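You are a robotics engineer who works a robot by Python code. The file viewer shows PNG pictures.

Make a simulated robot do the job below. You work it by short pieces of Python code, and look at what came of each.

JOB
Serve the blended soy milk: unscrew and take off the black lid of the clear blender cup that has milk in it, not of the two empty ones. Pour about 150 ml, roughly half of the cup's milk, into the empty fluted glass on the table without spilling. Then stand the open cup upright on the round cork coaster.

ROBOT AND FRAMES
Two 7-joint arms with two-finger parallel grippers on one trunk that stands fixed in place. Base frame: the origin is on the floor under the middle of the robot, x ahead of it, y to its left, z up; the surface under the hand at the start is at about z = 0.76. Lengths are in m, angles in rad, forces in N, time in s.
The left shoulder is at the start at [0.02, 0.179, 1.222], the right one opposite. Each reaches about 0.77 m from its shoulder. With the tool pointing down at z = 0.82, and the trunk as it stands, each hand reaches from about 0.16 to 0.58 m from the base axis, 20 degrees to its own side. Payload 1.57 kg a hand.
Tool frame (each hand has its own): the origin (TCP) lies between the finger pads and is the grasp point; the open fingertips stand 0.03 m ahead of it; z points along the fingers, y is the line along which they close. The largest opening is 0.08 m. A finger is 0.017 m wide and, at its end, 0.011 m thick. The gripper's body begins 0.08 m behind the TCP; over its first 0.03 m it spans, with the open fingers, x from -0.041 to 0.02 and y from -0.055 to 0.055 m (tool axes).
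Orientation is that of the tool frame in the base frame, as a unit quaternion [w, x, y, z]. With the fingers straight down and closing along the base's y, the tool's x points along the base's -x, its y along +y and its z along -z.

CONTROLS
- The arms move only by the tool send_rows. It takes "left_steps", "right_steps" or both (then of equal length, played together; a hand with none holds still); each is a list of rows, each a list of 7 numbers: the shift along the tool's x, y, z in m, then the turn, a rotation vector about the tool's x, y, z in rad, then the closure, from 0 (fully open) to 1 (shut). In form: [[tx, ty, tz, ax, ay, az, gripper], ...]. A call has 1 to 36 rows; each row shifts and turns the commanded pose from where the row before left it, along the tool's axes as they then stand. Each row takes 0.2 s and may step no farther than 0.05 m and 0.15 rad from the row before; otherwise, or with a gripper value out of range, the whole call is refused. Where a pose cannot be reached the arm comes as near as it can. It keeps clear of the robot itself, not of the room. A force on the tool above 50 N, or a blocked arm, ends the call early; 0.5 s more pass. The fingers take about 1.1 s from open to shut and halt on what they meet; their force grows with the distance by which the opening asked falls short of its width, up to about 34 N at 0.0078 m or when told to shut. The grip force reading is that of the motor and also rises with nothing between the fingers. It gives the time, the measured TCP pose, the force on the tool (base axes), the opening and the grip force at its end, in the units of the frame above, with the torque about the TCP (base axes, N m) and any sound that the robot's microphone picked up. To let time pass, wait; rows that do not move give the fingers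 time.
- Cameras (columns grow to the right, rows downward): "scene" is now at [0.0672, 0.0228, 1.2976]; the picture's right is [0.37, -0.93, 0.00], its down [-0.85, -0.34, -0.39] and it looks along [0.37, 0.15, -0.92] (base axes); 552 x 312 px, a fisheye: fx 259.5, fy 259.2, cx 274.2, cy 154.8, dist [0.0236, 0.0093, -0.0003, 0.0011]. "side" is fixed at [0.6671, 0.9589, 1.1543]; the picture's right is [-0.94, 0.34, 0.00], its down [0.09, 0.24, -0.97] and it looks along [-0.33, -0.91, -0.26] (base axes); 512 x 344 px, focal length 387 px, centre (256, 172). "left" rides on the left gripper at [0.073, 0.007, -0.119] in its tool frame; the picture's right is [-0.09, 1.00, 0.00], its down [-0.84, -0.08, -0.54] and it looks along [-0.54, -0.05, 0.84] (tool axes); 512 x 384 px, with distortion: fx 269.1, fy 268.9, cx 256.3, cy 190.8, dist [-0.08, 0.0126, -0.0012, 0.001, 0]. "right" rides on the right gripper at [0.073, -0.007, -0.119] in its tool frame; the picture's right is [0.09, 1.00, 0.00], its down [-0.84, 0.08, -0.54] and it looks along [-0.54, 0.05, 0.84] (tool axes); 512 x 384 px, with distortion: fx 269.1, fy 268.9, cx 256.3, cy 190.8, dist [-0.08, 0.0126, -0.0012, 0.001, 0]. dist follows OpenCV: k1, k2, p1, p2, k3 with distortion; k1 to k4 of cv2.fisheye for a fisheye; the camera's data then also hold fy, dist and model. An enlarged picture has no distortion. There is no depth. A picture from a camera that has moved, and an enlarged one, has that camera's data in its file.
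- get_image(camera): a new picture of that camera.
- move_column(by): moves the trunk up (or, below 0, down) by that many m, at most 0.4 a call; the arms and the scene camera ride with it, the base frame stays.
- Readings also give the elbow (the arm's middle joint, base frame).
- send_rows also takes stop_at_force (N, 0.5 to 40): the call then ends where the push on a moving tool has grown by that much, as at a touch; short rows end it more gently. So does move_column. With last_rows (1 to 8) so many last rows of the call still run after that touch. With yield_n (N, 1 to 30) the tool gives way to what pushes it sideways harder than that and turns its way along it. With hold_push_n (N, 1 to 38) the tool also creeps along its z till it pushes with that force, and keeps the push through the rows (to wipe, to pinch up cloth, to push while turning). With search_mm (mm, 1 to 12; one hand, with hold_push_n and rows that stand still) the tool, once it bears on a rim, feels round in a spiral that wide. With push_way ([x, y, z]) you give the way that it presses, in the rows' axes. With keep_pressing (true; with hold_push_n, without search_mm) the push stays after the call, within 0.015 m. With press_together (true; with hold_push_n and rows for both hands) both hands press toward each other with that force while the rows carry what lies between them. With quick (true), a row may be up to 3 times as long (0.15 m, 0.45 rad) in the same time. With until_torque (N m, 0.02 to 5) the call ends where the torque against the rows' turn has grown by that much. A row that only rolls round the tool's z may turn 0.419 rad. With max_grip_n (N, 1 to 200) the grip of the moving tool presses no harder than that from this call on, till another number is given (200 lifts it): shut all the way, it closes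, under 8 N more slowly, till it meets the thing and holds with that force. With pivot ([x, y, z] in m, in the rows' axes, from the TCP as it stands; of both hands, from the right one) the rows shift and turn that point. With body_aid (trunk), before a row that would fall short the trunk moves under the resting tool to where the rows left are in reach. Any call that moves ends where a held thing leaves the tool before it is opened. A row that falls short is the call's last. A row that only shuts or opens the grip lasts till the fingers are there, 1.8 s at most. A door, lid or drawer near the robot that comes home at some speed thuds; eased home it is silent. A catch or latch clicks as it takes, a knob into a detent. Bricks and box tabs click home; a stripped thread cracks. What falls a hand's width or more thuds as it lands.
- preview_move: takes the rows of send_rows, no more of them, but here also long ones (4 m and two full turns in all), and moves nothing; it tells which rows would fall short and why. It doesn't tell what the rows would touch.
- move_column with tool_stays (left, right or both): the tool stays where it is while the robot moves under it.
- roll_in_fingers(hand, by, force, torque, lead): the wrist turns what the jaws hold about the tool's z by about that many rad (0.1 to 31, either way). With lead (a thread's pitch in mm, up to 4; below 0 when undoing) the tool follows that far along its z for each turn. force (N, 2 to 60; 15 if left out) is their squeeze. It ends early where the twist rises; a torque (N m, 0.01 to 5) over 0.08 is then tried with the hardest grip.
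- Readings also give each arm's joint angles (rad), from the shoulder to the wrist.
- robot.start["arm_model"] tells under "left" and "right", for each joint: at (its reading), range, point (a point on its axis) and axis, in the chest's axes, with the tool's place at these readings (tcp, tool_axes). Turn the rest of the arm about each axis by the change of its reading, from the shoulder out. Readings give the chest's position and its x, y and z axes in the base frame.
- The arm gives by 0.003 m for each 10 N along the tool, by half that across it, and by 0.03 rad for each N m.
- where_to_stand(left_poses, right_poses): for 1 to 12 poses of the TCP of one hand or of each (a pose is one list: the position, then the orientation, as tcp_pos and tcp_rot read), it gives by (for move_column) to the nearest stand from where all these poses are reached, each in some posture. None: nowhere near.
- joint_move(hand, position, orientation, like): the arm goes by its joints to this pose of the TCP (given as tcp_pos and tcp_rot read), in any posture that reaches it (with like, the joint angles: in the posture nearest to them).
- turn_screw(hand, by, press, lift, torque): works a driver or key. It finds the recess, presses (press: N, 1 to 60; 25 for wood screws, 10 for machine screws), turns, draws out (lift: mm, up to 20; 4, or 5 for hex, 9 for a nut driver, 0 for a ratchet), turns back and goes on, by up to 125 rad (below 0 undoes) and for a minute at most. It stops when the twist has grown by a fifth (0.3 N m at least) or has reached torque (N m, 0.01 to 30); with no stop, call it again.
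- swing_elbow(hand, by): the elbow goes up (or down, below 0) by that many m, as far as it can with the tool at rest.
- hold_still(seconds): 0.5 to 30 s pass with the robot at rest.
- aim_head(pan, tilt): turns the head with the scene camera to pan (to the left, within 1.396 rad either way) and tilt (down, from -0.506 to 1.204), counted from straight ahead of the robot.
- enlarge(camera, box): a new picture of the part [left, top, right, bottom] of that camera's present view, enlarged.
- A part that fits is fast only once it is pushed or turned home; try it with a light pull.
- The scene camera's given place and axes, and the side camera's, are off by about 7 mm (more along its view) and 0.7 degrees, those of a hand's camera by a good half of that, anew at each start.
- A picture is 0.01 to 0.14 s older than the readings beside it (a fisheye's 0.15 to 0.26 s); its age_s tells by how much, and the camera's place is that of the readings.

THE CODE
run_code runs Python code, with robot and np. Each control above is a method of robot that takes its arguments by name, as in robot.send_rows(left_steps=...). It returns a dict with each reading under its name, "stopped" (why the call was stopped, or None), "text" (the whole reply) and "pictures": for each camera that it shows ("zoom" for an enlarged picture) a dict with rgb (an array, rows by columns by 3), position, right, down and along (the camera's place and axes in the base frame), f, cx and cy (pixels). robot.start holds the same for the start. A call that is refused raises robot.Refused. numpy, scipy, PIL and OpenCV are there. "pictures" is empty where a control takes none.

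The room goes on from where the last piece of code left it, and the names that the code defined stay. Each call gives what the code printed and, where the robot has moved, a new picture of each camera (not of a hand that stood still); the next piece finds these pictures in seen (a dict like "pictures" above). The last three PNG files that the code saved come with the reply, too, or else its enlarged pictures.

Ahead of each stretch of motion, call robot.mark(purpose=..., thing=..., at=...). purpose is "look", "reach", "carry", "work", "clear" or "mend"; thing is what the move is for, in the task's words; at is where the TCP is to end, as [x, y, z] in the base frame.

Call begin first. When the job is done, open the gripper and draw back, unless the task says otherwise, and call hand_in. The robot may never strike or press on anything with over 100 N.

Request:
begin()

```text
The code runs in /workdir/runs/start0.
clock: 0.0
left_tcp_pos: [0.3281, 0.4106, 1.1545]
left_tcp_rot: [0.0, 0.0, 1.0, 0.0]
left_wrist_force: [0.2, 0.5, -0.2]
left_wrist_torque: [0.0, 0.03, 0.04]
left_width: 0.0797
left_finger_force: 0.1
left_joint angles: [-0.129, 1.951, 0.278, 1.712, 1.963, -1.646, 0.236]
left_elbow: [0.0589, 0.4473, 1.3336]
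right_tcp_pos: [0.3986, 0.0355, 1.1984]
right_tcp_rot: [0.0, 0.0, 1.0, 0.001]
right_wrist_force: [0.4, -1.5, -0.1]
right_wrist_torque: [-0.02, -0.03, 0.01]
right_width: 0.08
right_finger_force: 0.0
right_joint angles: [1.99, 0.169, -1.511, 1.339, -1.19, 1.784, -1.918]
right_elbow: [0.2839, -0.2015, 1.3413]
trunk travel left (down, up): [-0.275, 0.295]
chest position: [-0.0012, -0.0001, 1.2218]
chest axes: [[1.0, 0.0, 0.0], [0.0, 1.0, 0.0], [0.0, 0.0, 1.0]]
head pan, tilt: [0.379, 1.166]
at 0 s; pictures: scene, right, left, side
```

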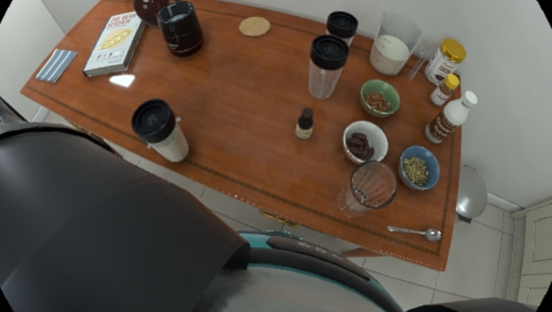

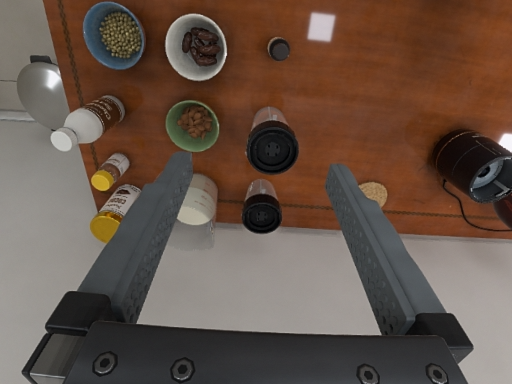

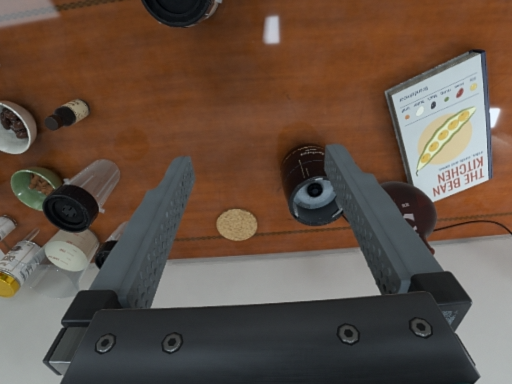

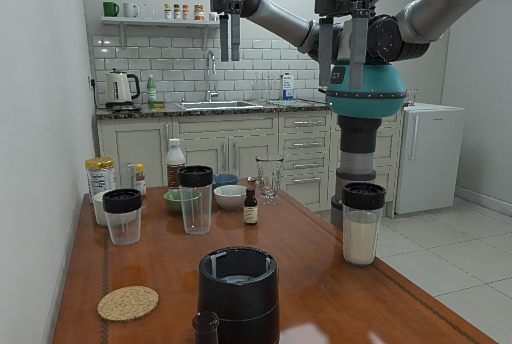

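```python
from PIL import Image
import cv2, json
S=robot.start
print(S.keys())
for k,p in S['pictures'].items():
    print(k,{a:(np.round(b,4) if a!='rgb' and not isinstance(b,str) else None) for a,b in p.items()})
print(json.dumps(S['arm_model'],default=lambda o:o.tolist() if hasattr(o,'tolist') else str(o)))
Z={}
def zoom(cam,box,name):
    r=robot.enlarge(camera=cam,box=box)
    p=r['pictures']['zoom']; Z[name]=p
    Image.fromarray(p['rgb']).save(name+'.png')
    print(name,p['rgb'].shape,{a:(np.round(b,4) if a!='rgb' and not isinstance(b,str) else None) for a,b in p.items()})
    return p
zoom('side',[320,170,410,280],'s_cup')
zoom('scene',[115,85,215,175],'h_cup')
zoom('side',[225,135,315,225],'s_glass')
```

```text
dict_keys(['stopped', 'text', 'clock', 'left_tcp_pos', 'left_tcp_rot', 'left_wrist_force', 'left_wrist_torque', 'left_width', 'left_finger_force', 'left_joint angles', 'left_elbow', 'right_tcp_pos', 'right_tcp_rot', 'right_wrist_force', 'right_wrist_torque', 'right_width', 'right_finger_force', 'right_joint angles', 'right_elbow', 'trunk travel left (down, up)', 'chest position', 'chest axes', 'head pan, tilt', 'pictures', 'arm_model'])
scene {'position': array([0.0672, 0.0228, 1.2976]), 'right': array([ 0.3702, -0.9289,  0.    ]), 'down': array([-0.8538, -0.3403, -0.394 ]), 'along': array([ 0.366 ,  0.1459, -0.9191]), 'f': np.float64(259.5), 'cx': np.float64(274.2), 'cy': np.float64(154.8), 'fy': np.float64(259.2), 'dist': array([ 0.0236,  0.0093, -0.0003,  0.0011]), 'model': None, 'age_s': np.float64(0.179), 'rgb': None}
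right {'position': array([0.3268, 0.0285, 1.3194]), 'right': array([-9.250e-02,  9.957e-01, -3.000e-04]), 'down': array([0.837 , 0.0779, 0.5417]), 'along': array([ 0.5394,  0.0499, -0.8406]), 'f': np.float64(269.1), 'cx': np.float64(256.3), 'cy': np.float64(190.8), 'fy': np.float64(268.9), 'dist': array([-0.08  ,  0.0126, -0.0012,  0.001 ,  0.    ]), 'model': None, 'age_s': np.float64(0.039), 'rgb': None}
left {'position': array([0.2544, 0.417 , 1.2736]), 'right': array([0.0908, 0.9959, 0.0019]), 'down': array([ 0.836 , -0.0772,  0.5433]), 'along': array([ 0.5411, -0.0477, -0.8395]), 'f': np.float64(269.1), 'cx': np.float64(256.3), 'cy': np.float64(190.8), 'fy': np.float64(268.9), 'dist': array([-0.08  ,  0.0126, -0.0012,  0.001 ,  0.    ]), 'model': None, 'age_s': np.float64(0.034), 'rgb': None}
side {'position': array([0.6671, 0.9589, 1.1543]), 'right': array([-0.9413,  0.3377,  0.    ]), 'down': array([ 0.0877,  0.2446, -0.9657]), 'along': array([-0.3261, -0.9089, -0.2598]), 'f': np.float64(387.2), 'cx': np.float64(256.0), 'cy': np.float64(172.0), 'age_s': np.float64(0.088), 'rgb': None}
{"left": {"at": [-0.1295, 1.95041, 0.27803, 1.71234, 1.96384, -1.64602, 0.23527], "range": [[-1.15192, 2.96706], [-0.40143, 2.56563], [-2.56563, 2.56563], [0.03491, 2.51327], [-2.86234, 2.86234], [-2.00713, 2.00713], [-3.00197, 3.00197]], "point": [[0.02, 0.1132, 0.0], [0.02, 0.1792, 0.0], [0.0242, 0.2604, 0.0321], [0.0619, 0.4468, 0.1107], [0.1506, 0.4525, 0.128], [0.3278, 0.4102, 0.1418], [0.3279, 0.4101, 0.0868]], "axis": [[0.0, -1.0, 0.0], [0.9916, 0.0, -0.1291], [-0.0479, -0.9288, -0.3675], [0.1569, 0.3564, -0.9211], [-0.9699, 0.2317, -0.0755], [-0.2323, -0.9726, 0.0], [-0.0004, 0.0001, 1.0]], "slides": [false, false, false, false, false, false, false], "tcp": [0.3279, 0.4101, -0.0682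], "tool_axes": [[-1.0, -0.0007, -0.0004], [-0.0007, 1.0, -0.0001], [0.0004, -0.0001, -1.0]]}, "right": {"at": [1.9902, 0.16842, -1.51215, 1.33849, -1.19066, 1.78303, -1.91829], "range": [[-1.15192, 2.96706], [-0.40143, 2.56563], [-2.56563, 2.56563], [0.03491, 2.51327], [-2.86234, 2.86234], [-2.00713, 2.00713], [-3.00197, 3.00197]], "point": [[0.02, -0.1132, 0.0], [0.02, -0.1792, 0.0], [0.0987, -0.1939, 0.0351], [0.2858, -0.2002, 0.1204], [0.3384, -0.1322, 0.1488], [0.3993, 0.0358, 0.1873], [0.3993, 0.0358, 0.1323]], "axis": [[0.0, -1.0, 0.0], [0.4073, 0.0, -0.9133], [0.9004, -0.1677, 0.4015], [-0.4155, -0.0577, 0.9077], [0.3329, 0.9191, 0.2108], [-0.9402, 0.3405, 0.0], [0.0, 0.0001, -1.0]], "slides": [false, false, false, false, false, false, false], "tcp": [0.3993, 0.0359, -0.0227], "tool_axes": [[-1.0, -0.0001, 0.0], [-0.0001, 1.0, 0.0001], [0.0, 0.0001, -1.0]]}}
s_cup (344, 512, 3) {'position': array([0.6671, 0.9589, 1.1543]), 'right': array([-0.9413,  0.3377,  0.    ]), 'down': array([ 0.0877,  0.2446, -0.9657]), 'along': array([-0.3261, -0.9089, -0.2598]), 'f': np.float64(1210.7), 'cx': np.float64(-84.9), 'cy': np.float64(6.3), 'age_s': np.float64(0.088), 'rgb': None}
h_cup (552, 552, 3) {'position': array([0.0672, 0.0228, 1.2976]), 'right': array([ 0.3702, -0.9289,  0.    ]), 'down': array([-0.8538, -0.3403, -0.394 ]), 'along': array([ 0.366 ,  0.1459, -0.9191]), 'f': np.float64(1147.5), 'cx': np.float64(818.4), 'cy': np.float64(404.7), 'age_s': np.float64(0.179), 'rgb': None}
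s_glass (344, 512, 3) {'position': array([0.6671, 0.9589, 1.1543]), 'right': array([-0.9413,  0.3377,  0.    ]), 'down': array([ 0.0877,  0.2446, -0.9657]), 'along': array([-0.3261, -0.9089, -0.2598]), 'f': np.float64(1479.8), 'cx': np.float64(202.5), 'cy': np.float64(141.4), 'age_s': np.float64(0.088), 'rgb': None}
at 0 s; pictures: s_cup.png, h_cup.png, s_glass.png
```

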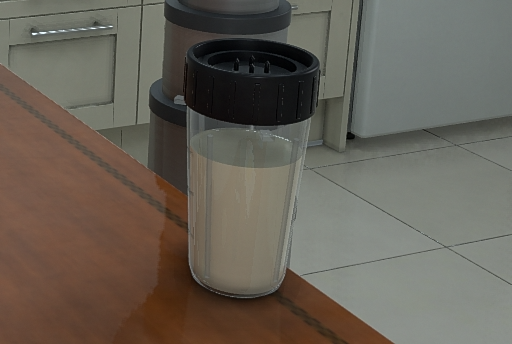

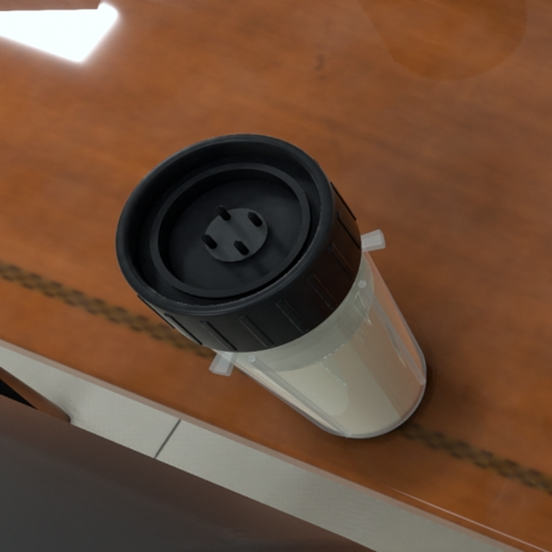

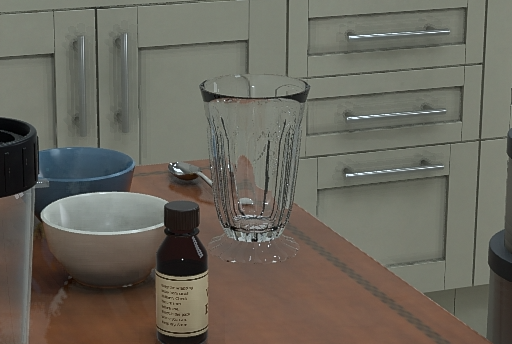

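```python
zoom('scene',[325,140,415,230],'h_glass')
zoom('left',[130,0,230,60],'l_cup')
zoom('left',[195,190,280,260],'l_coaster')
zoom('scene',[220,0,290,55],'h_coaster')
zoom('side',[80,260,180,340],'s_coaster')
zoom('right',[335,165,410,225],'r_coaster')
zoom('side',[335,175,395,235],'s_lid')
```

```text
h_glass (552, 552, 3) {'position': array([0.0672, 0.0228, 1.2976]), 'right': array([ 0.3702, -0.9289,  0.    ]), 'down': array([-0.8538, -0.3403, -0.394 ]), 'along': array([ 0.366 ,  0.1459, -0.9191]), 'f': np.float64(1324.3), 'cx': np.float64(-263.1), 'cy': np.float64(99.6), 'age_s': np.float64(0.179), 'rgb': None}
l_cup (384, 512, 3) {'position': array([0.2544, 0.417 , 1.2736]), 'right': array([0.0908, 0.9959, 0.0019]), 'down': array([ 0.836 , -0.0772,  0.5433]), 'along': array([ 0.5411, -0.0477, -0.8395]), 'f': np.float64(1286.9), 'cx': np.float64(640.5), 'cy': np.float64(993.7), 'age_s': np.float64(0.034), 'rgb': None}
l_coaster (384, 512, 3) {'position': array([0.2544, 0.417 , 1.2736]), 'right': array([0.0908, 0.9959, 0.0019]), 'down': array([ 0.836 , -0.0772,  0.5433]), 'along': array([ 0.5411, -0.0477, -0.8395]), 'f': np.float64(1458.3), 'cx': np.float64(359.4), 'cy': np.float64(4.4), 'age_s': np.float64(0.034), 'rgb': None}
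h_coaster (552, 552, 3) {'position': array([0.0672, 0.0228, 1.2976]), 'right': array([ 0.3702, -0.9289,  0.    ]), 'down': array([-0.8538, -0.3403, -0.394 ]), 'along': array([ 0.366 ,  0.1459, -0.9191]), 'f': np.float64(1797.0), 'cx': np.float64(428.5), 'cy': np.float64(1252.3), 'age_s': np.float64(0.179), 'rgb': None}
s_coaster (344, 512, 3) {'position': array([0.6671, 0.9589, 1.1543]), 'right': array([-0.9413,  0.3377,  0.    ]), 'down': array([ 0.0877,  0.2446, -0.9657]), 'along': array([-0.3261, -0.9089, -0.2598]), 'f': np.float64(1664.8), 'cx': np.float64(797.8), 'cy': np.float64(-378.4), 'age_s': np.float64(0.088), 'rgb': None}
r_coaster (384, 512, 3) {'position': array([0.3268, 0.0285, 1.3194]), 'right': array([-9.250e-02,  9.957e-01, -3.000e-04]), 'down': array([0.837 , 0.0779, 0.5417]), 'along': array([ 0.5394,  0.0499, -0.8406]), 'f': np.float64(1676.2), 'cx': np.float64(-482.0), 'cy': np.float64(164.1), 'age_s': np.float64(0.039), 'rgb': None}
s_lid (344, 512, 3) {'position': array([0.6671, 0.9589, 1.1543]), 'right': array([-0.9413,  0.3377,  0.    ]), 'down': array([ 0.0877,  0.2446, -0.9657]), 'along': array([-0.3261, -0.9089, -0.2598]), 'f': np.float64(2219.7), 'cx': np.float64(-368.9), 'cy': np.float64(-17.2), 'age_s': np.float64(0.088), 'rgb': None}
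at 0 s; pictures: s_coaster.png, r_coaster.png, s_lid.png
```

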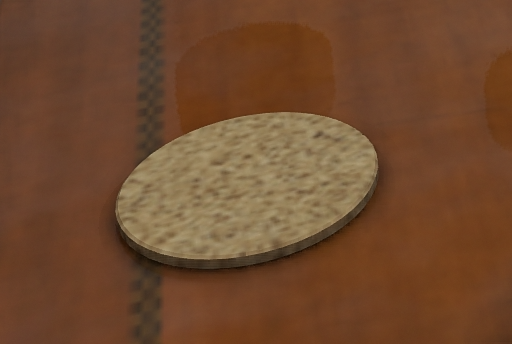

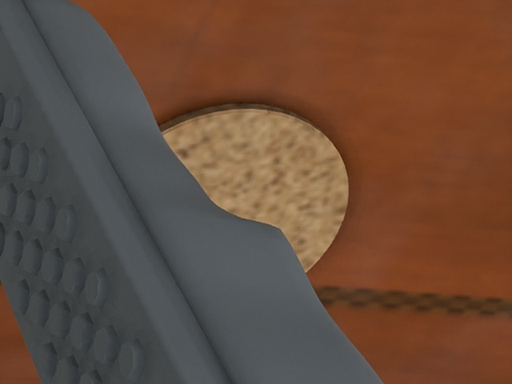

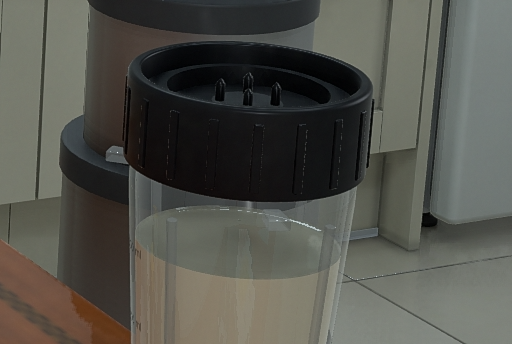

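View /workdir/runs/start0/h_glass.png

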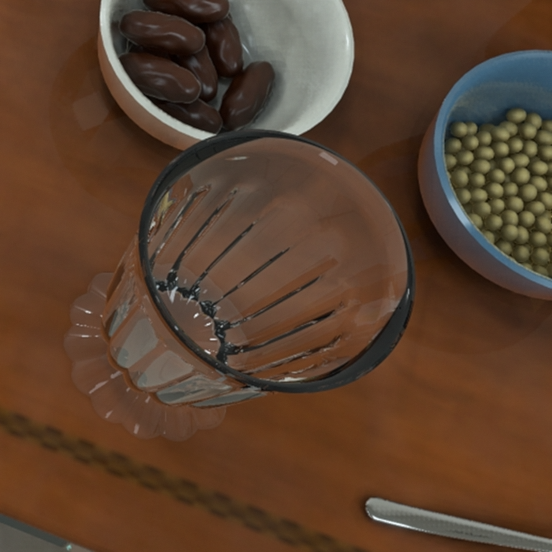

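View /workdir/runs/start0/l_cup.png

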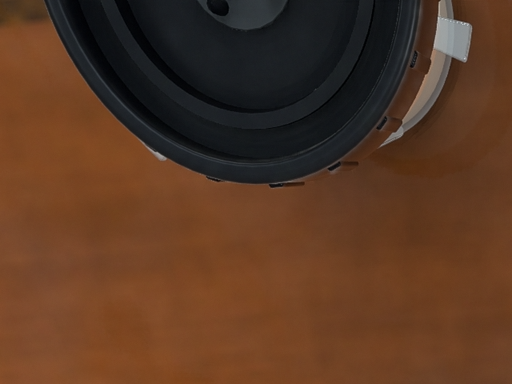

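View /workdir/runs/start0/l_coaster.png

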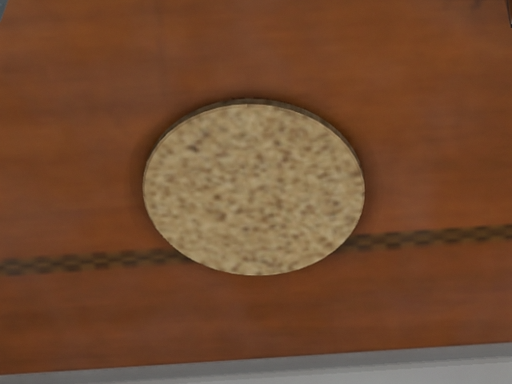

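View /workdir/runs/start0/h_coaster.png

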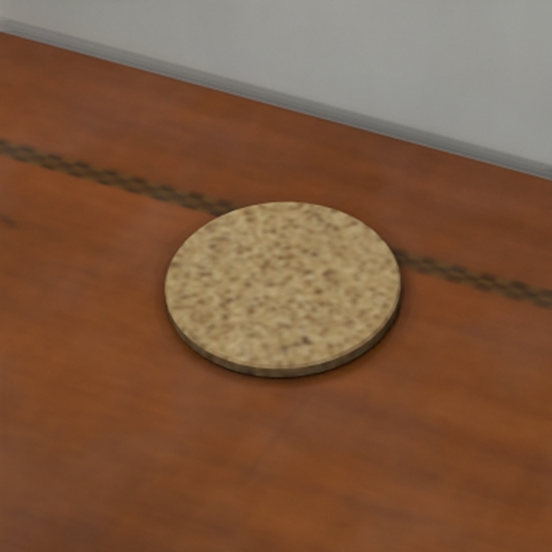

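```python
from scipy.optimize import least_squares
from scipy.spatial.transform import Rotation as Rot
def axes(p): return np.array([p['right'],p['down'],p['along']],float)
def ray(p,uv):
    uv=np.atleast_2d(np.array(uv,float))
    fx=p['f']; fy=p.get('fy',fx)
    K=np.array([[fx,0,p['cx']],[0,fy,p['cy']],[0,0,1.]])
    d=p.get('dist')
    if d is None: n=(uv-[p['cx'],p['cy']])/[fx,fy]
    elif len(d)==4: n=cv2.fisheye.undistortPoints(uv[:,None,:],K,np.array(d,float)).reshape(-1,2)
    else: n=cv2.undistortPoints(uv[:,None,:],K,np.array(d,float)).reshape(-1,2)
    v=np.c_[n,np.ones(len(n))]@axes(p)
    return v/np.linalg.norm(v,axis=1)[:,None]
def proj(p,X):
    X=np.atleast_2d(np.array(X,float)); c=(X-np.array(p['position']))@axes(p).T
    fx=p['f']; fy=p.get('fy',fx)
    K=np.array([[fx,0,p['cx']],[0,fy,p['cy']],[0,0,1.]])
    d=p.get('dist')
    if d is None: return c[:,:2]/c[:,2:]*[fx,fy]+[p['cx'],p['cy']]
    if len(d)==4: return cv2.fisheye.projectPoints(c[:,None,:],np.zeros(3),np.zeros(3),K,np.array(d,float))[0].reshape(-1,2)
    return cv2.projectPoints(c[:,None,:],np.zeros(3),np.zeros(3),K,np.array(d,float))[0].reshape(-1,2)
def onz(p,uv,z):
    v=ray(p,uv); o=np.array(p['position']); return o+v*((z-o[2])/v[:,2:])
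def tri(obs):
    A=np.zeros((3,3)); b=np.zeros(3)
    for p,uv in obs:
        v=ray(p,uv)[0]; M=np.eye(3)-np.outer(v,v); A+=M; b+=M@np.array(p['position'])
    X=np.linalg.solve(A,b)
    return X,[round(float(np.linalg.norm(np.cross(X-np.array(p['position']),ray(p,uv)[0]))),4) for p,uv in obs]
def circ(P):
    P=np.array(P)[:,:2]; A=np.c_[2*P,np.ones(len(P))]; s=np.linalg.lstsq(A,(P**2).sum(1),rcond=None)[0]
    c=s[:2]; r=np.sqrt(s[2]+c@c); return np.round(c,4),round(r,4),round(np.std(np.linalg.norm(P-c,axis=1)),4)
def ring(c,r,n=90):
    t=np.linspace(0,2*np.pi,n); return np.c_[c[0]+r*np.cos(t),c[1]+r*np.sin(t),np.full(n,c[2])]
co={'l_coaster':[(143,188),(254,104),(365,190),(256,275),(175,128),(335,130),(335,250),(175,248)],
 'h_coaster':[(165,287),(285,202),(401,282),(280,369),(200,227),(370,228),(365,343),(198,346)],
 's_coaster':[(116,210),(285,112),(378,160),(210,259),(180,137),(330,224),(345,122),(140,246)],
 'r_coaster':[(163,130),(245,108),(300,120),(348,190),(330,245),(308,269)]}
for z in (0.755,0.765,0.775):
    print(z,[(k,)+circ(onz(Z[k],v,z)) for k,v in co.items()])
lid={'h_cup':[(117,235),(245,135),(331,200),(205,312),(150,170),(140,293),(290,280),(300,152)],
 's_lid':[(128,72),(245,41),(372,88),(250,112),(170,47),(330,57),(170,99),(330,107)],
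 'l_cup':[(46,0),(100,100),(160,155),(250,182),(330,165),(395,95),(419,10)]}
for z in (0.89,0.90,0.91,0.92,0.93):
    print(z,[(k,)+circ(onz(Z[k],v,z)) for k,v in lid.items()])
gl={'h_glass':[(139,235),(245,129),(414,285),(295,392),(170,165),(350,165),(385,355),(185,335)],
 's_glass':[(200,86),(255,74),(310,87),(255,99)]}
for z in (0.87,0.88,0.89,0.90,0.91):
    print(z,[(k,)+circ(onz(Z[k],v,z)) for k,v in gl.items()])
print(tri([(Z['s_lid'],(248,84)),(Z['h_cup'],(232,226))]))
print(tri([(Z['s_glass'],(255,246)),(Z['h_glass'],(155,355))]))
```

```text
0.755 [('l_coaster', array([0.6875, 0.3299]), np.float64(0.0514), np.float64(0.0004)), ('h_coaster', array([0.6787, 0.3337]), np.float64(0.0504), np.float64(0.0002)), ('s_coaster', array([0.6763, 0.3173]), np.float64(0.0513), np.float64(0.0004)), ('r_coaster', array([0.688 , 0.3488]), np.float64(0.0517), np.float64(0.0002))]
0.765 [('l_coaster', array([0.6791, 0.3316]), np.float64(0.0504), np.float64(0.0004)), ('h_coaster', array([0.6674, 0.3279]), np.float64(0.0495), np.float64(0.0002)), ('s_coaster', array([0.676 , 0.3333]), np.float64(0.05), np.float64(0.0004)), ('r_coaster', array([0.6816, 0.3431]), np.float64(0.0508), np.float64(0.0002))]
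0.775 [('l_coaster', array([0.6708, 0.3333]), np.float64(0.0494), np.float64(0.0004)), ('h_coaster', array([0.6561, 0.3222]), np.float64(0.0486), np.float64(0.0002)), ('s_coaster', array([0.6758, 0.3494]), np.float64(0.0487), np.float64(0.0004)), ('r_coaster', array([0.6752, 0.3374]), np.float64(0.0498), np.float64(0.0002))]
0.89 [('h_cup', array([0.2154, 0.3477]), np.float64(0.0433), np.float64(0.0005)), ('s_lid', array([0.1527, 0.2497]), np.float64(0.047), np.float64(0.0015)), ('l_cup', array([0.2057, 0.3252]), np.float64(0.0451), np.float64(0.0002))]
0.9 [('h_cup', array([0.2118, 0.3397]), np.float64(0.0422), np.float64(0.0005)), ('s_lid', array([0.1722, 0.2766]), np.float64(0.0452), np.float64(0.0014)), ('l_cup', array([0.207 , 0.3276]), np.float64(0.0439), np.float64(0.0002))]
0.91 [('h_cup', array([0.2082, 0.3318]), np.float64(0.0412), np.float64(0.0005)), ('s_lid', array([0.1917, 0.3034]), np.float64(0.0435), np.float64(0.0013)), ('l_cup', array([0.2082, 0.33  ]), np.float64(0.0427), np.float64(0.0002))]
0.92 [('h_cup', array([0.2045, 0.3238]), np.float64(0.0401), np.float64(0.0004)), ('s_lid', array([0.2111, 0.3302]), np.float64(0.0417), np.float64(0.0013)), ('l_cup', array([0.2095, 0.3324]), np.float64(0.0415), np.float64(0.0002))]
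0.93 [('h_cup', array([0.2009, 0.3158]), np.float64(0.039), np.float64(0.0004)), ('s_lid', array([0.2306, 0.3571]), np.float64(0.0399), np.float64(0.0012)), ('l_cup', array([0.2108, 0.3348]), np.float64(0.0404), np.float64(0.0002))]
0.87 [('h_glass', array([ 0.2518, -0.0979]), np.float64(0.045), np.float64(0.0007)), ('s_glass', array([ 0.206 , -0.1928]), np.float64(0.0476), np.float64(0.0004))]
0.88 [('h_glass', array([ 0.2475, -0.095 ]), np.float64(0.0439), np.float64(0.0007)), ('s_glass', array([ 0.2223, -0.1523]), np.float64(0.0459), np.float64(0.0004))]
0.89 [('h_glass', array([ 0.2432, -0.0922]), np.float64(0.0429), np.float64(0.0006)), ('s_glass', array([ 0.2385, -0.1118]), np.float64(0.0442), np.float64(0.0004))]
0.9 [('h_glass', array([ 0.2389, -0.0894]), np.float64(0.0418), np.float64(0.0006)), ('s_glass', array([ 0.2547, -0.0713]), np.float64(0.0426), np.float64(0.0003))]
0.91 [('h_glass', array([ 0.2346, -0.0866]), np.float64(0.0408), np.float64(0.0006)), ('s_glass', array([ 0.2709, -0.0307]), np.float64(0.0409), np.float64(0.0003))]
(array([0.20575887, 0.32376156, 0.91424243]), [0.0001, 0.0001])
(array([ 0.24158612, -0.09369289,  0.76027182]), [0.0028, 0.0028])
at 0 s; pictures: none, as the robot has not moved
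```

```python
zoom('right',[232,105,312,180],'r_lid2')
zoom('side',[170,160,225,240],'s_cup2')
zoom('scene',[125,92,185,152],'h_lid')
```

```text
r_lid2 (384, 512, 3) {'position': array([0.3268, 0.0285, 1.3194]), 'right': array([-9.250e-02,  9.957e-01, -3.000e-04]), 'down': array([0.837 , 0.0779, 0.5417]), 'along': array([ 0.5394,  0.0499, -0.8406]), 'f': np.float64(1361.9), 'cx': np.float64(175.6), 'cy': np.float64(438.9), 'age_s': np.float64(0.039), 'rgb': None}
s_cup2 (344, 512, 3) {'position': array([0.6671, 0.9589, 1.1543]), 'right': array([-0.9413,  0.3377,  0.    ]), 'down': array([ 0.0877,  0.2446, -0.9657]), 'along': array([-0.3261, -0.9089, -0.2598]), 'f': np.float64(1664.8), 'cx': np.float64(507.5), 'cy': np.float64(51.6), 'age_s': np.float64(0.088), 'rgb': None}
h_lid (552, 552, 3) {'position': array([0.0672, 0.0228, 1.2976]), 'right': array([ 0.3702, -0.9289,  0.    ]), 'down': array([-0.8538, -0.3403, -0.394 ]), 'along': array([ 0.366 ,  0.1459, -0.9191]), 'f': np.float64(1855.3), 'cx': np.float64(1214.0), 'cy': np.float64(541.9), 'age_s': np.float64(0.179), 'rgb': None}
at 0 s; pictures: r_lid2.png, s_cup2.png, h_lid.png
```

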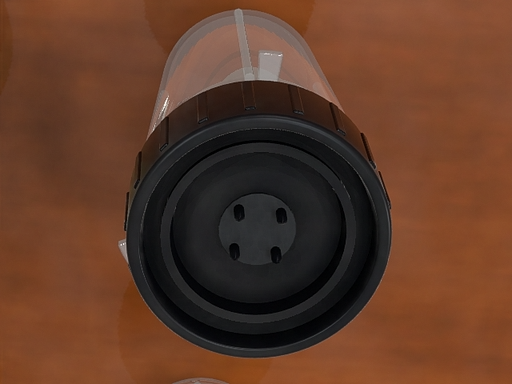

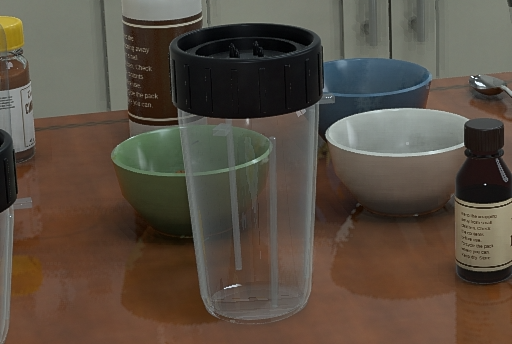

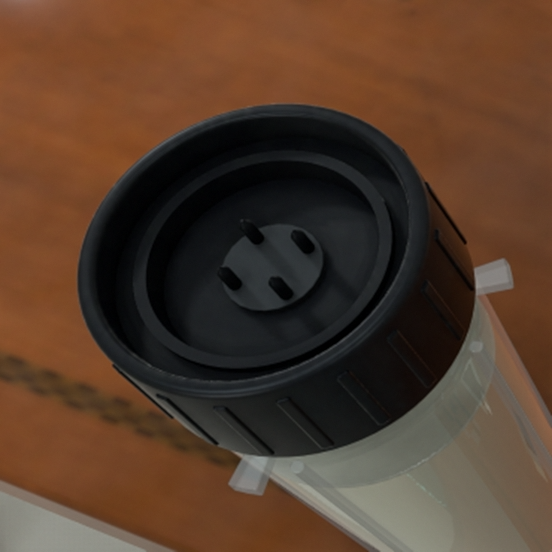

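```python
def show(p,name,g=0.5,s=2,rings=[],pts=[],crop=None):
    im=(255*(p['rgb']/255.)**g).astype(np.uint8)
    im=cv2.resize(im,None,fx=s,fy=s,interpolation=cv2.INTER_CUBIC)
    for R_ in rings:
        uv=(proj(p,R_)+0.5)*s-0.5
        for q in uv: 
            if np.all(np.abs(q)<5000): cv2.circle(im,(int(round(q[0])),int(round(q[1]))),1,(255,0,0),-1)
    for X in pts:
        q=(proj(p,X)[0]+0.5)*s-0.5; cv2.drawMarker(im,(int(round(q[0])),int(round(q[1]))),(0,255,0),cv2.MARKER_CROSS,12,1)
    if crop is not None: im=im[crop[1]*s:crop[3]*s,crop[0]*s:crop[2]*s]
    Image.fromarray(im).save(name+'.png')
show(Z['h_lid'],'a',0.45); show(Z['s_lid'],'b',0.45); show(Z['r_lid2'],'c',0.45)
```

```text
at 0 s; pictures: a.png, b.png, c.png
```

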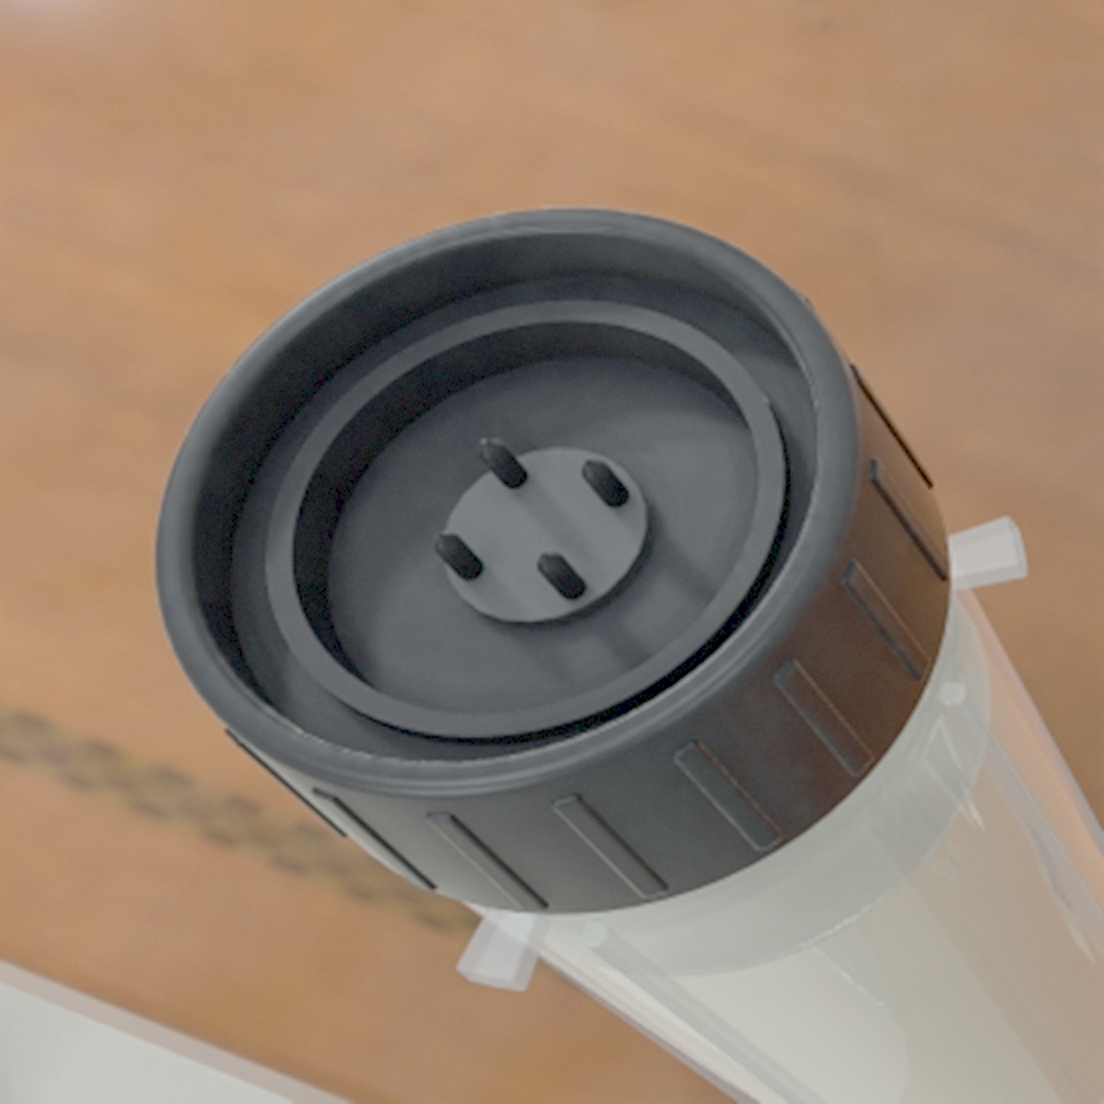

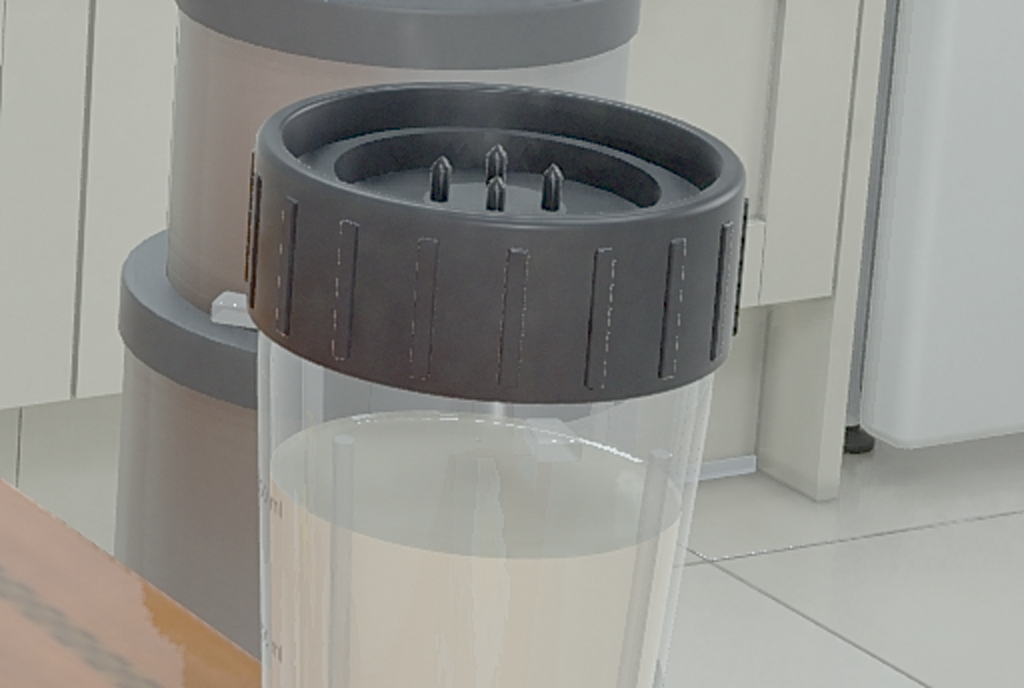

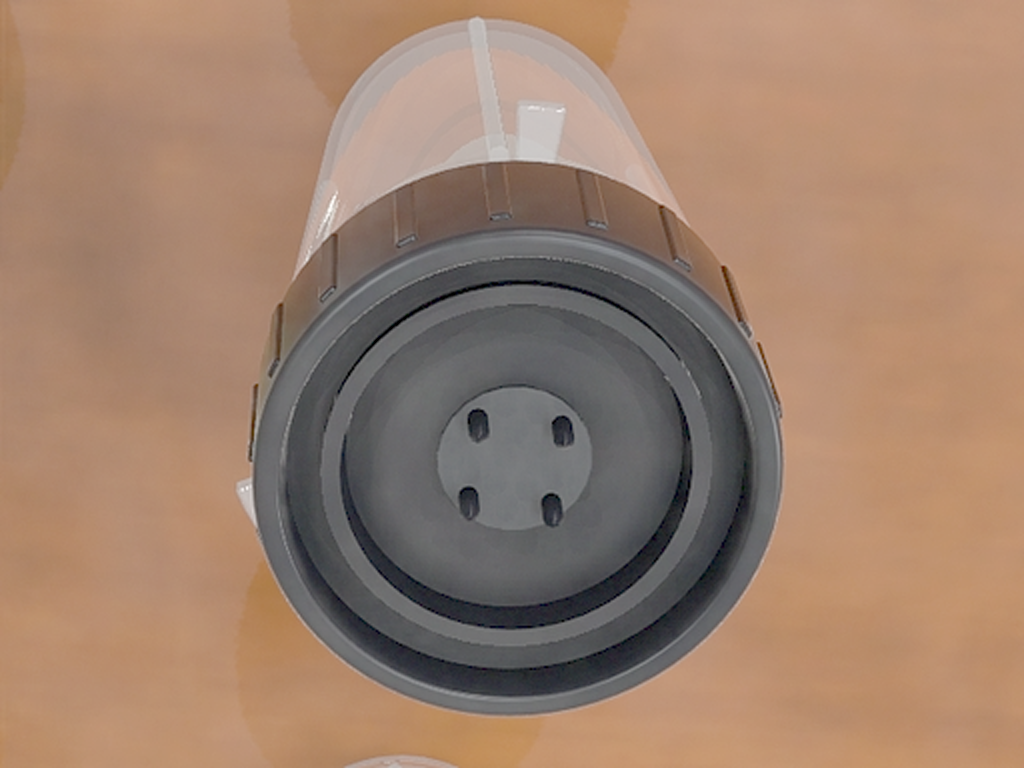

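```python
def h(v): return (np.array(v,float)+0.5)/2-0.5
A={'outer':[(156,560),(200,410),(300,307),(430,237),(570,208),(700,227),(790,290),(180,660)],
 'bottom':[(949,570),(925,685),(860,775),(770,848),(660,898),(550,912),(480,905)],
 'inner_top':[(195,570),(250,400),(400,275),(570,232),(720,270),(815,420),(790,550),(690,680),(560,748),(430,760),(290,725)],
 'floor_out':[(230,580),(270,440),(400,320),(580,275),(730,310)],
 'ring_out':[(267,570),(330,410),(450,327),(580,300),(720,342),(787,470),(740,610),(620,703),(480,737),(340,700)],
 'ring_in':[(294,570),(350,425),(460,347),(580,323),(700,360),(757,470),(715,595),(610,680),(490,712),(360,680)],
 'ring_floor':[(328,580),(380,450),(480,378),(590,357),(700,385),(350,670)]}
B={'outer':[(256,140),(300,100),(480,82),(650,108),(746,180)],
 'bottom':[(250,315),(300,355),(400,388),(530,403),(650,395),(725,362)],
 'inner_top':[(281,138),(340,103),(480,91),(640,116),(722,175),(660,208),(540,214),(400,197),(310,168)],
 'floor_out':[(300,158),(350,135),(700,188),(660,165)],
 'ring_in':[(334,165),(380,140),(480,131),(600,152),(661,192)],
 'ring_floor':[(355,180),(420,168),(560,178),(640,207)]}
def fitring(obs,c0=None):
    # obs: list of (pic,uv)
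    def res(x):
        return np.concatenate([np.linalg.norm(onz(p,uv,x[2])[:,:2]-x[:2],axis=1)-x[3] for p,uv in obs])
    s=least_squares(res,[0.2,0.33,0.91,0.04]); return np.round(s.x,4),round(float(np.std(s.fun)),5)
for k in A:
    if k in B: print(k,fitring([(Z['h_lid'],h(A[k])),(Z['s_lid'],h(B[k]))]))
# with a common axis
def fit_on_axis(p,uv,c):
    s=least_squares(lambda x:np.linalg.norm(onz(p,uv,x[0])[:,:2]-c,axis=1)-x[1],[0.91,0.04]); return np.round(s.x,4),round(float(np.std(s.fun)),5)
c=fitring([(Z['h_lid'],h(A['inner_top'])),(Z['s_lid'],h(B['inner_top']))])[0][:2]
for k in A: print(k,fit_on_axis(Z['h_lid'],h(A[k]),c), fit_on_axis(Z['s_lid'],h(B[k]),c) if k in B else '')
```

```text
outer (array([0.2048, 0.3236, 0.9179, 0.0417]), 0.00057)
bottom (array([0.2064, 0.3261, 0.8864, 0.0418]), 0.0005)
inner_top (array([0.2055, 0.3247, 0.9179, 0.0369]), 0.00063)
floor_out (array([0.206 , 0.3253, 0.9115, 0.0353]), 0.00065)
ring_in (array([0.2055, 0.3247, 0.9129, 0.0275]), 0.00057)
ring_floor (array([0.2054, 0.3245, 0.906 , 0.0275]), 0.00069)
outer (array([0.9178, 0.0409]), 0.00043) (array([0.9181, 0.0422]), 0.00055)
bottom (array([0.8893, 0.042 ]), 0.00035) (array([0.8858, 0.0419]), 0.00043)
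inner_top (array([0.9179, 0.0367]), 0.00047) (array([0.9179, 0.0372]), 0.0007)
floor_out (array([0.9133, 0.0347]), 0.00043) (array([0.9111, 0.0356]), 0.00072)
ring_out (array([0.9129, 0.0308]), 0.00024) 
ring_in (array([0.913 , 0.0274]), 0.00035) (array([0.9127, 0.028 ]), 0.00076)
ring_floor (array([0.9064, 0.0271]), 0.00059) (array([0.9058, 0.0281]), 0.00078)
at 0 s; pictures: none, as the robot has not moved
```

```python
zoom('side',[195,0,285,75],'s_rh')
zoom('side',[290,0,440,110],'s_lh')
show(Z['s_rh'],'a',0.5); show(Z['s_lh'],'b',0.5)
AM=S['arm_model']
def fk(side,q,chest=np.array([-0.0012,-0.0001,1.2218]),allp=False):
    m=AM[side]; Rm=np.eye(3); t=np.zeros(3); pts=[]; axs=[]
    for i in range(7):
        p=np.array(m['point'][i]); a=np.array(m['axis'][i],float); a/=np.linalg.norm(a)
        pts.append(Rm@p+t+chest); axs.append(Rm@a)
        Ri=Rot.from_rotvec(a*(q[i]-m['at'][i])).as_matrix()
        t=t+Rm@(p-Ri@p); Rm=Rm@Ri
    P=Rm@np.array(m['tcp'])+t+chest; T=Rm@np.array(m['tool_axes']).T
    return (P,T,np.array(pts),np.array(axs)) if allp else (P,T)
np.set_printoptions(precision=4,suppress=True,linewidth=160)
for s in ('left','right'):
    print(s,fk(s,[0,0,0,1.57,0,0,0],allp=True))
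```

```text
s_rh (344, 512, 3) {'position': array([0.6671, 0.9589, 1.1543]), 'right': array([-0.9413,  0.3377,  0.    ]), 'down': array([ 0.0877,  0.2446, -0.9657]), 'along': array([-0.3261, -0.9089, -0.2598]), 'f': np.float64(1775.7), 'cx': np.float64(329.4), 'cy': np.float64(788.9), 'age_s': np.float64(0.088), 'rgb': None}
s_lh (344, 512, 3) {'position': array([0.6671, 0.9589, 1.1543]), 'right': array([-0.9413,  0.3377,  0.    ]), 'down': array([ 0.0877,  0.2446, -0.9657]), 'along': array([-0.3261, -0.9089, -0.2598]), 'f': np.float64(1210.7), 'cx': np.float64(-84.9), 'cy': np.float64(537.9), 'age_s': np.float64(0.088), 'rgb': None}
left (array([0.5259, 0.1791, 0.9019]), array([[-0.0007, -0.    ,  1.    ],
       [ 0.0001,  1.    ,  0.    ],
       [-1.    ,  0.0001, -0.0007]]), array([[0.0188, 0.1131, 1.2218],
       [0.0188, 0.1791, 1.2218],
       [0.0188, 0.1791, 1.1344],
       [0.0472, 0.1791, 0.9306],
       [0.1332, 0.1791, 0.9022],
       [0.3159, 0.1792, 0.9021],
       [0.3709, 0.1791, 0.9021]]), array([[ 0.    , -1.    ,  0.    ],
       [ 1.    ,  0.    ,  0.    ],
       [-0.0001, -0.    ,  1.    ],
       [ 0.    , -1.    , -0.0001],
       [-1.    ,  0.    ,  0.0008],
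       [ 0.    , -1.    ,  0.    ],
       [-1.    , -0.    ,  0.0007]]))
right (array([ 0.5259, -0.1792,  0.902 ]), array([[-0.0007, -0.    ,  1.    ],
       [-0.0001,  1.    ,  0.    ],
       [-1.    , -0.0001, -0.0007]]), array([[ 0.0188, -0.1133,  1.2218],
       [ 0.0188, -0.1793,  1.2218],
       [ 0.0188, -0.1793,  1.1344],
       [ 0.0471, -0.1794,  0.9306],
       [ 0.1331, -0.1794,  0.9022],
       [ 0.3159, -0.1793,  0.9021],
       [ 0.3709, -0.1793,  0.9021]]), array([[ 0.    , -1.    ,  0.    ],
       [-1.    ,  0.    , -0.0001],
       [ 0.    , -0.0001, -1.    ],
       [ 0.0001, -1.    ,  0.0001],
       [ 1.    ,  0.0001, -0.0008],
       [ 0.0001, -1.    ,  0.0001],
       [ 1.    ,  0.    , -0.0007]]))
at 0 s; pictures: s_lh.png, a.png, b.png
```

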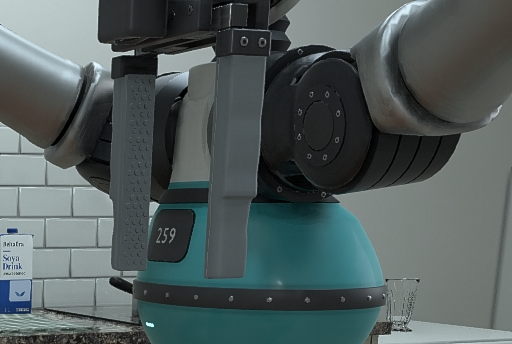

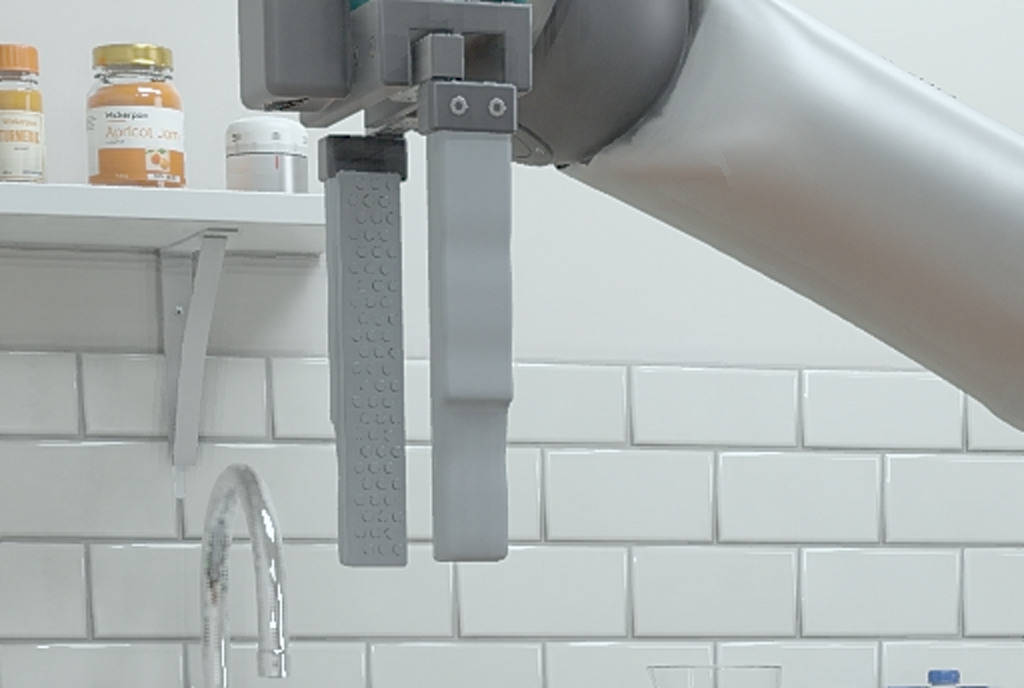

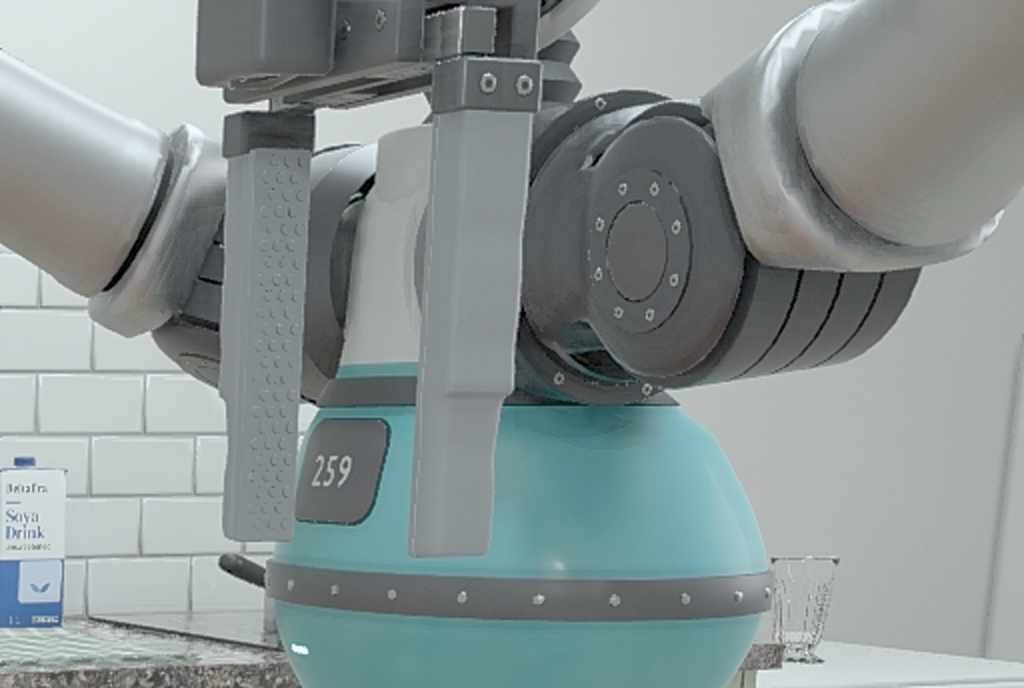

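```python
P0=S['pictures']
print('dropper top',tri([(P0['scene'],(307,113)),(P0['side'],(250,187)),(P0['right'],(280,48))]))
print('tall cup top',tri([(P0['scene'],(330,50)),(P0['side'],(195,170)),(P0['right'],(273,151))]))
print('short cup top',tri([(P0['scene'],(343,21)),(P0['side'],(122,194)),(P0['right'],(262,217))]))
print('white bowl',tri([(P0['scene'],(365,141)),(P0['side'],(231,190)),(P0['right'],(196,47))]))
print('blue bowl',tri([(P0['scene'],(419,167)),(P0['side'],(225,178)),(P0['right'],(113,36))]))
print('green bowl',tri([(P0['scene'],(380,97)),(P0['side'],(180,194)),(P0['right'],(192,126))]))
print('motor top',tri([(P0['scene'],(176,12)),(P0['side'],(238,265)),(P0['left'],(318,200))]))
print('table front edge',onz(P0['scene'],[(20,91),(130,152),(250,205),(443,270)],0.76))
print('table back edge',onz(P0['left'],[(170,259),(350,248)],0.76))
print('book',onz(P0['left'],[(386,92),(485,52),(492,180),(425,203)],0.785))
gl['s_glass']=[(200,86),(225,76.5),(255,74),(290,77),(310,87),(290,96),(255,99),(220,95)]
print('glass',fitring([(Z['h_glass'],gl['h_glass']),(Z['s_glass'],gl['s_glass'])]))
zoom('side',[335,195,395,270],'s_body'); show(Z['s_body'],'a',0.6)
zoom('side',[240,150,300,215],'s_gl2'); show(Z['s_gl2'],'b',0.6)
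zoom('scene',[135,115,200,175],'h_body'); show(Z['h_body'],'c',0.6)
```

```text
dropper top (array([0.358 , 0.0656, 0.8575]), [0.0051, 0.0053, 0.0023])
tall cup top (array([0.5009, 0.0676, 0.9141]), [0.0097, 0.0045, 0.0073])
short cup top (array([0.6708, 0.0681, 0.8745]), [0.0077, 0.0027, 0.0064])
white bowl (array([ 0.371 , -0.0724,  0.8093]), [0.0047, 0.004, 0.0019])
blue bowl (array([ 0.3577, -0.2117,  0.8086]), [0.0038, 0.0038, 0.0069])
green bowl (array([ 0.5141, -0.0846,  0.8065]), [0.0084, 0.0076, 0.0032])
motor top (array([0.5281, 0.4981, 0.8909]), [0.003, 0.0015, 0.0026])
table front edge [[ 0.1652  1.1372  0.76  ]
 [ 0.1546  0.4468  0.76  ]
 [ 0.1553  0.1128  0.76  ]
 [ 0.1589 -0.3518  0.76  ]]
table back edge [[0.7876 0.1295 0.76  ]
 [0.7907 0.6212 0.76  ]]
book [[0.3811 0.6392 0.785 ]
 [0.3232 0.8055 0.785 ]
 [0.5899 0.917  0.785 ]
 [0.6388 0.773  0.785 ]]
glass (array([ 0.2433, -0.092 ,  0.8946,  0.0427]), 0.00173)
s_body (344, 512, 3) {'position': array([0.6671, 0.9589, 1.1543]), 'right': array([-0.9413,  0.3377,  0.    ]), 'down': array([ 0.0877,  0.2446, -0.9657]), 'along': array([-0.3261, -0.9089, -0.2598]), 'f': np.float64(1775.7), 'cx': np.float64(-243.9), 'cy': np.float64(-105.5), 'age_s': np.float64(0.088), 'rgb': None}
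s_gl2 (344, 512, 3) {'position': array([0.6671, 0.9589, 1.1543]), 'right': array([-0.9413,  0.3377,  0.    ]), 'down': array([ 0.0877,  0.2446, -0.9657]), 'along': array([-0.3261, -0.9089, -0.2598]), 'f': np.float64(2048.9), 'cx': np.float64(181.9), 'cy': np.float64(116.4), 'age_s': np.float64(0.088), 'rgb': None}
h_body (552, 552, 3) {'position': array([0.0672, 0.0228, 1.2976]), 'right': array([ 0.3702, -0.9289,  0.    ]), 'down': array([-0.8538, -0.3403, -0.394 ]), 'along': array([ 0.366 ,  0.1459, -0.9191]), 'f': np.float64(1837.4), 'cx': np.float64(1091.4), 'cy': np.float64(353.0), 'age_s': np.float64(0.179), 'rgb': None}
at 0 s; pictures: b.png, h_body.png, c.png
```

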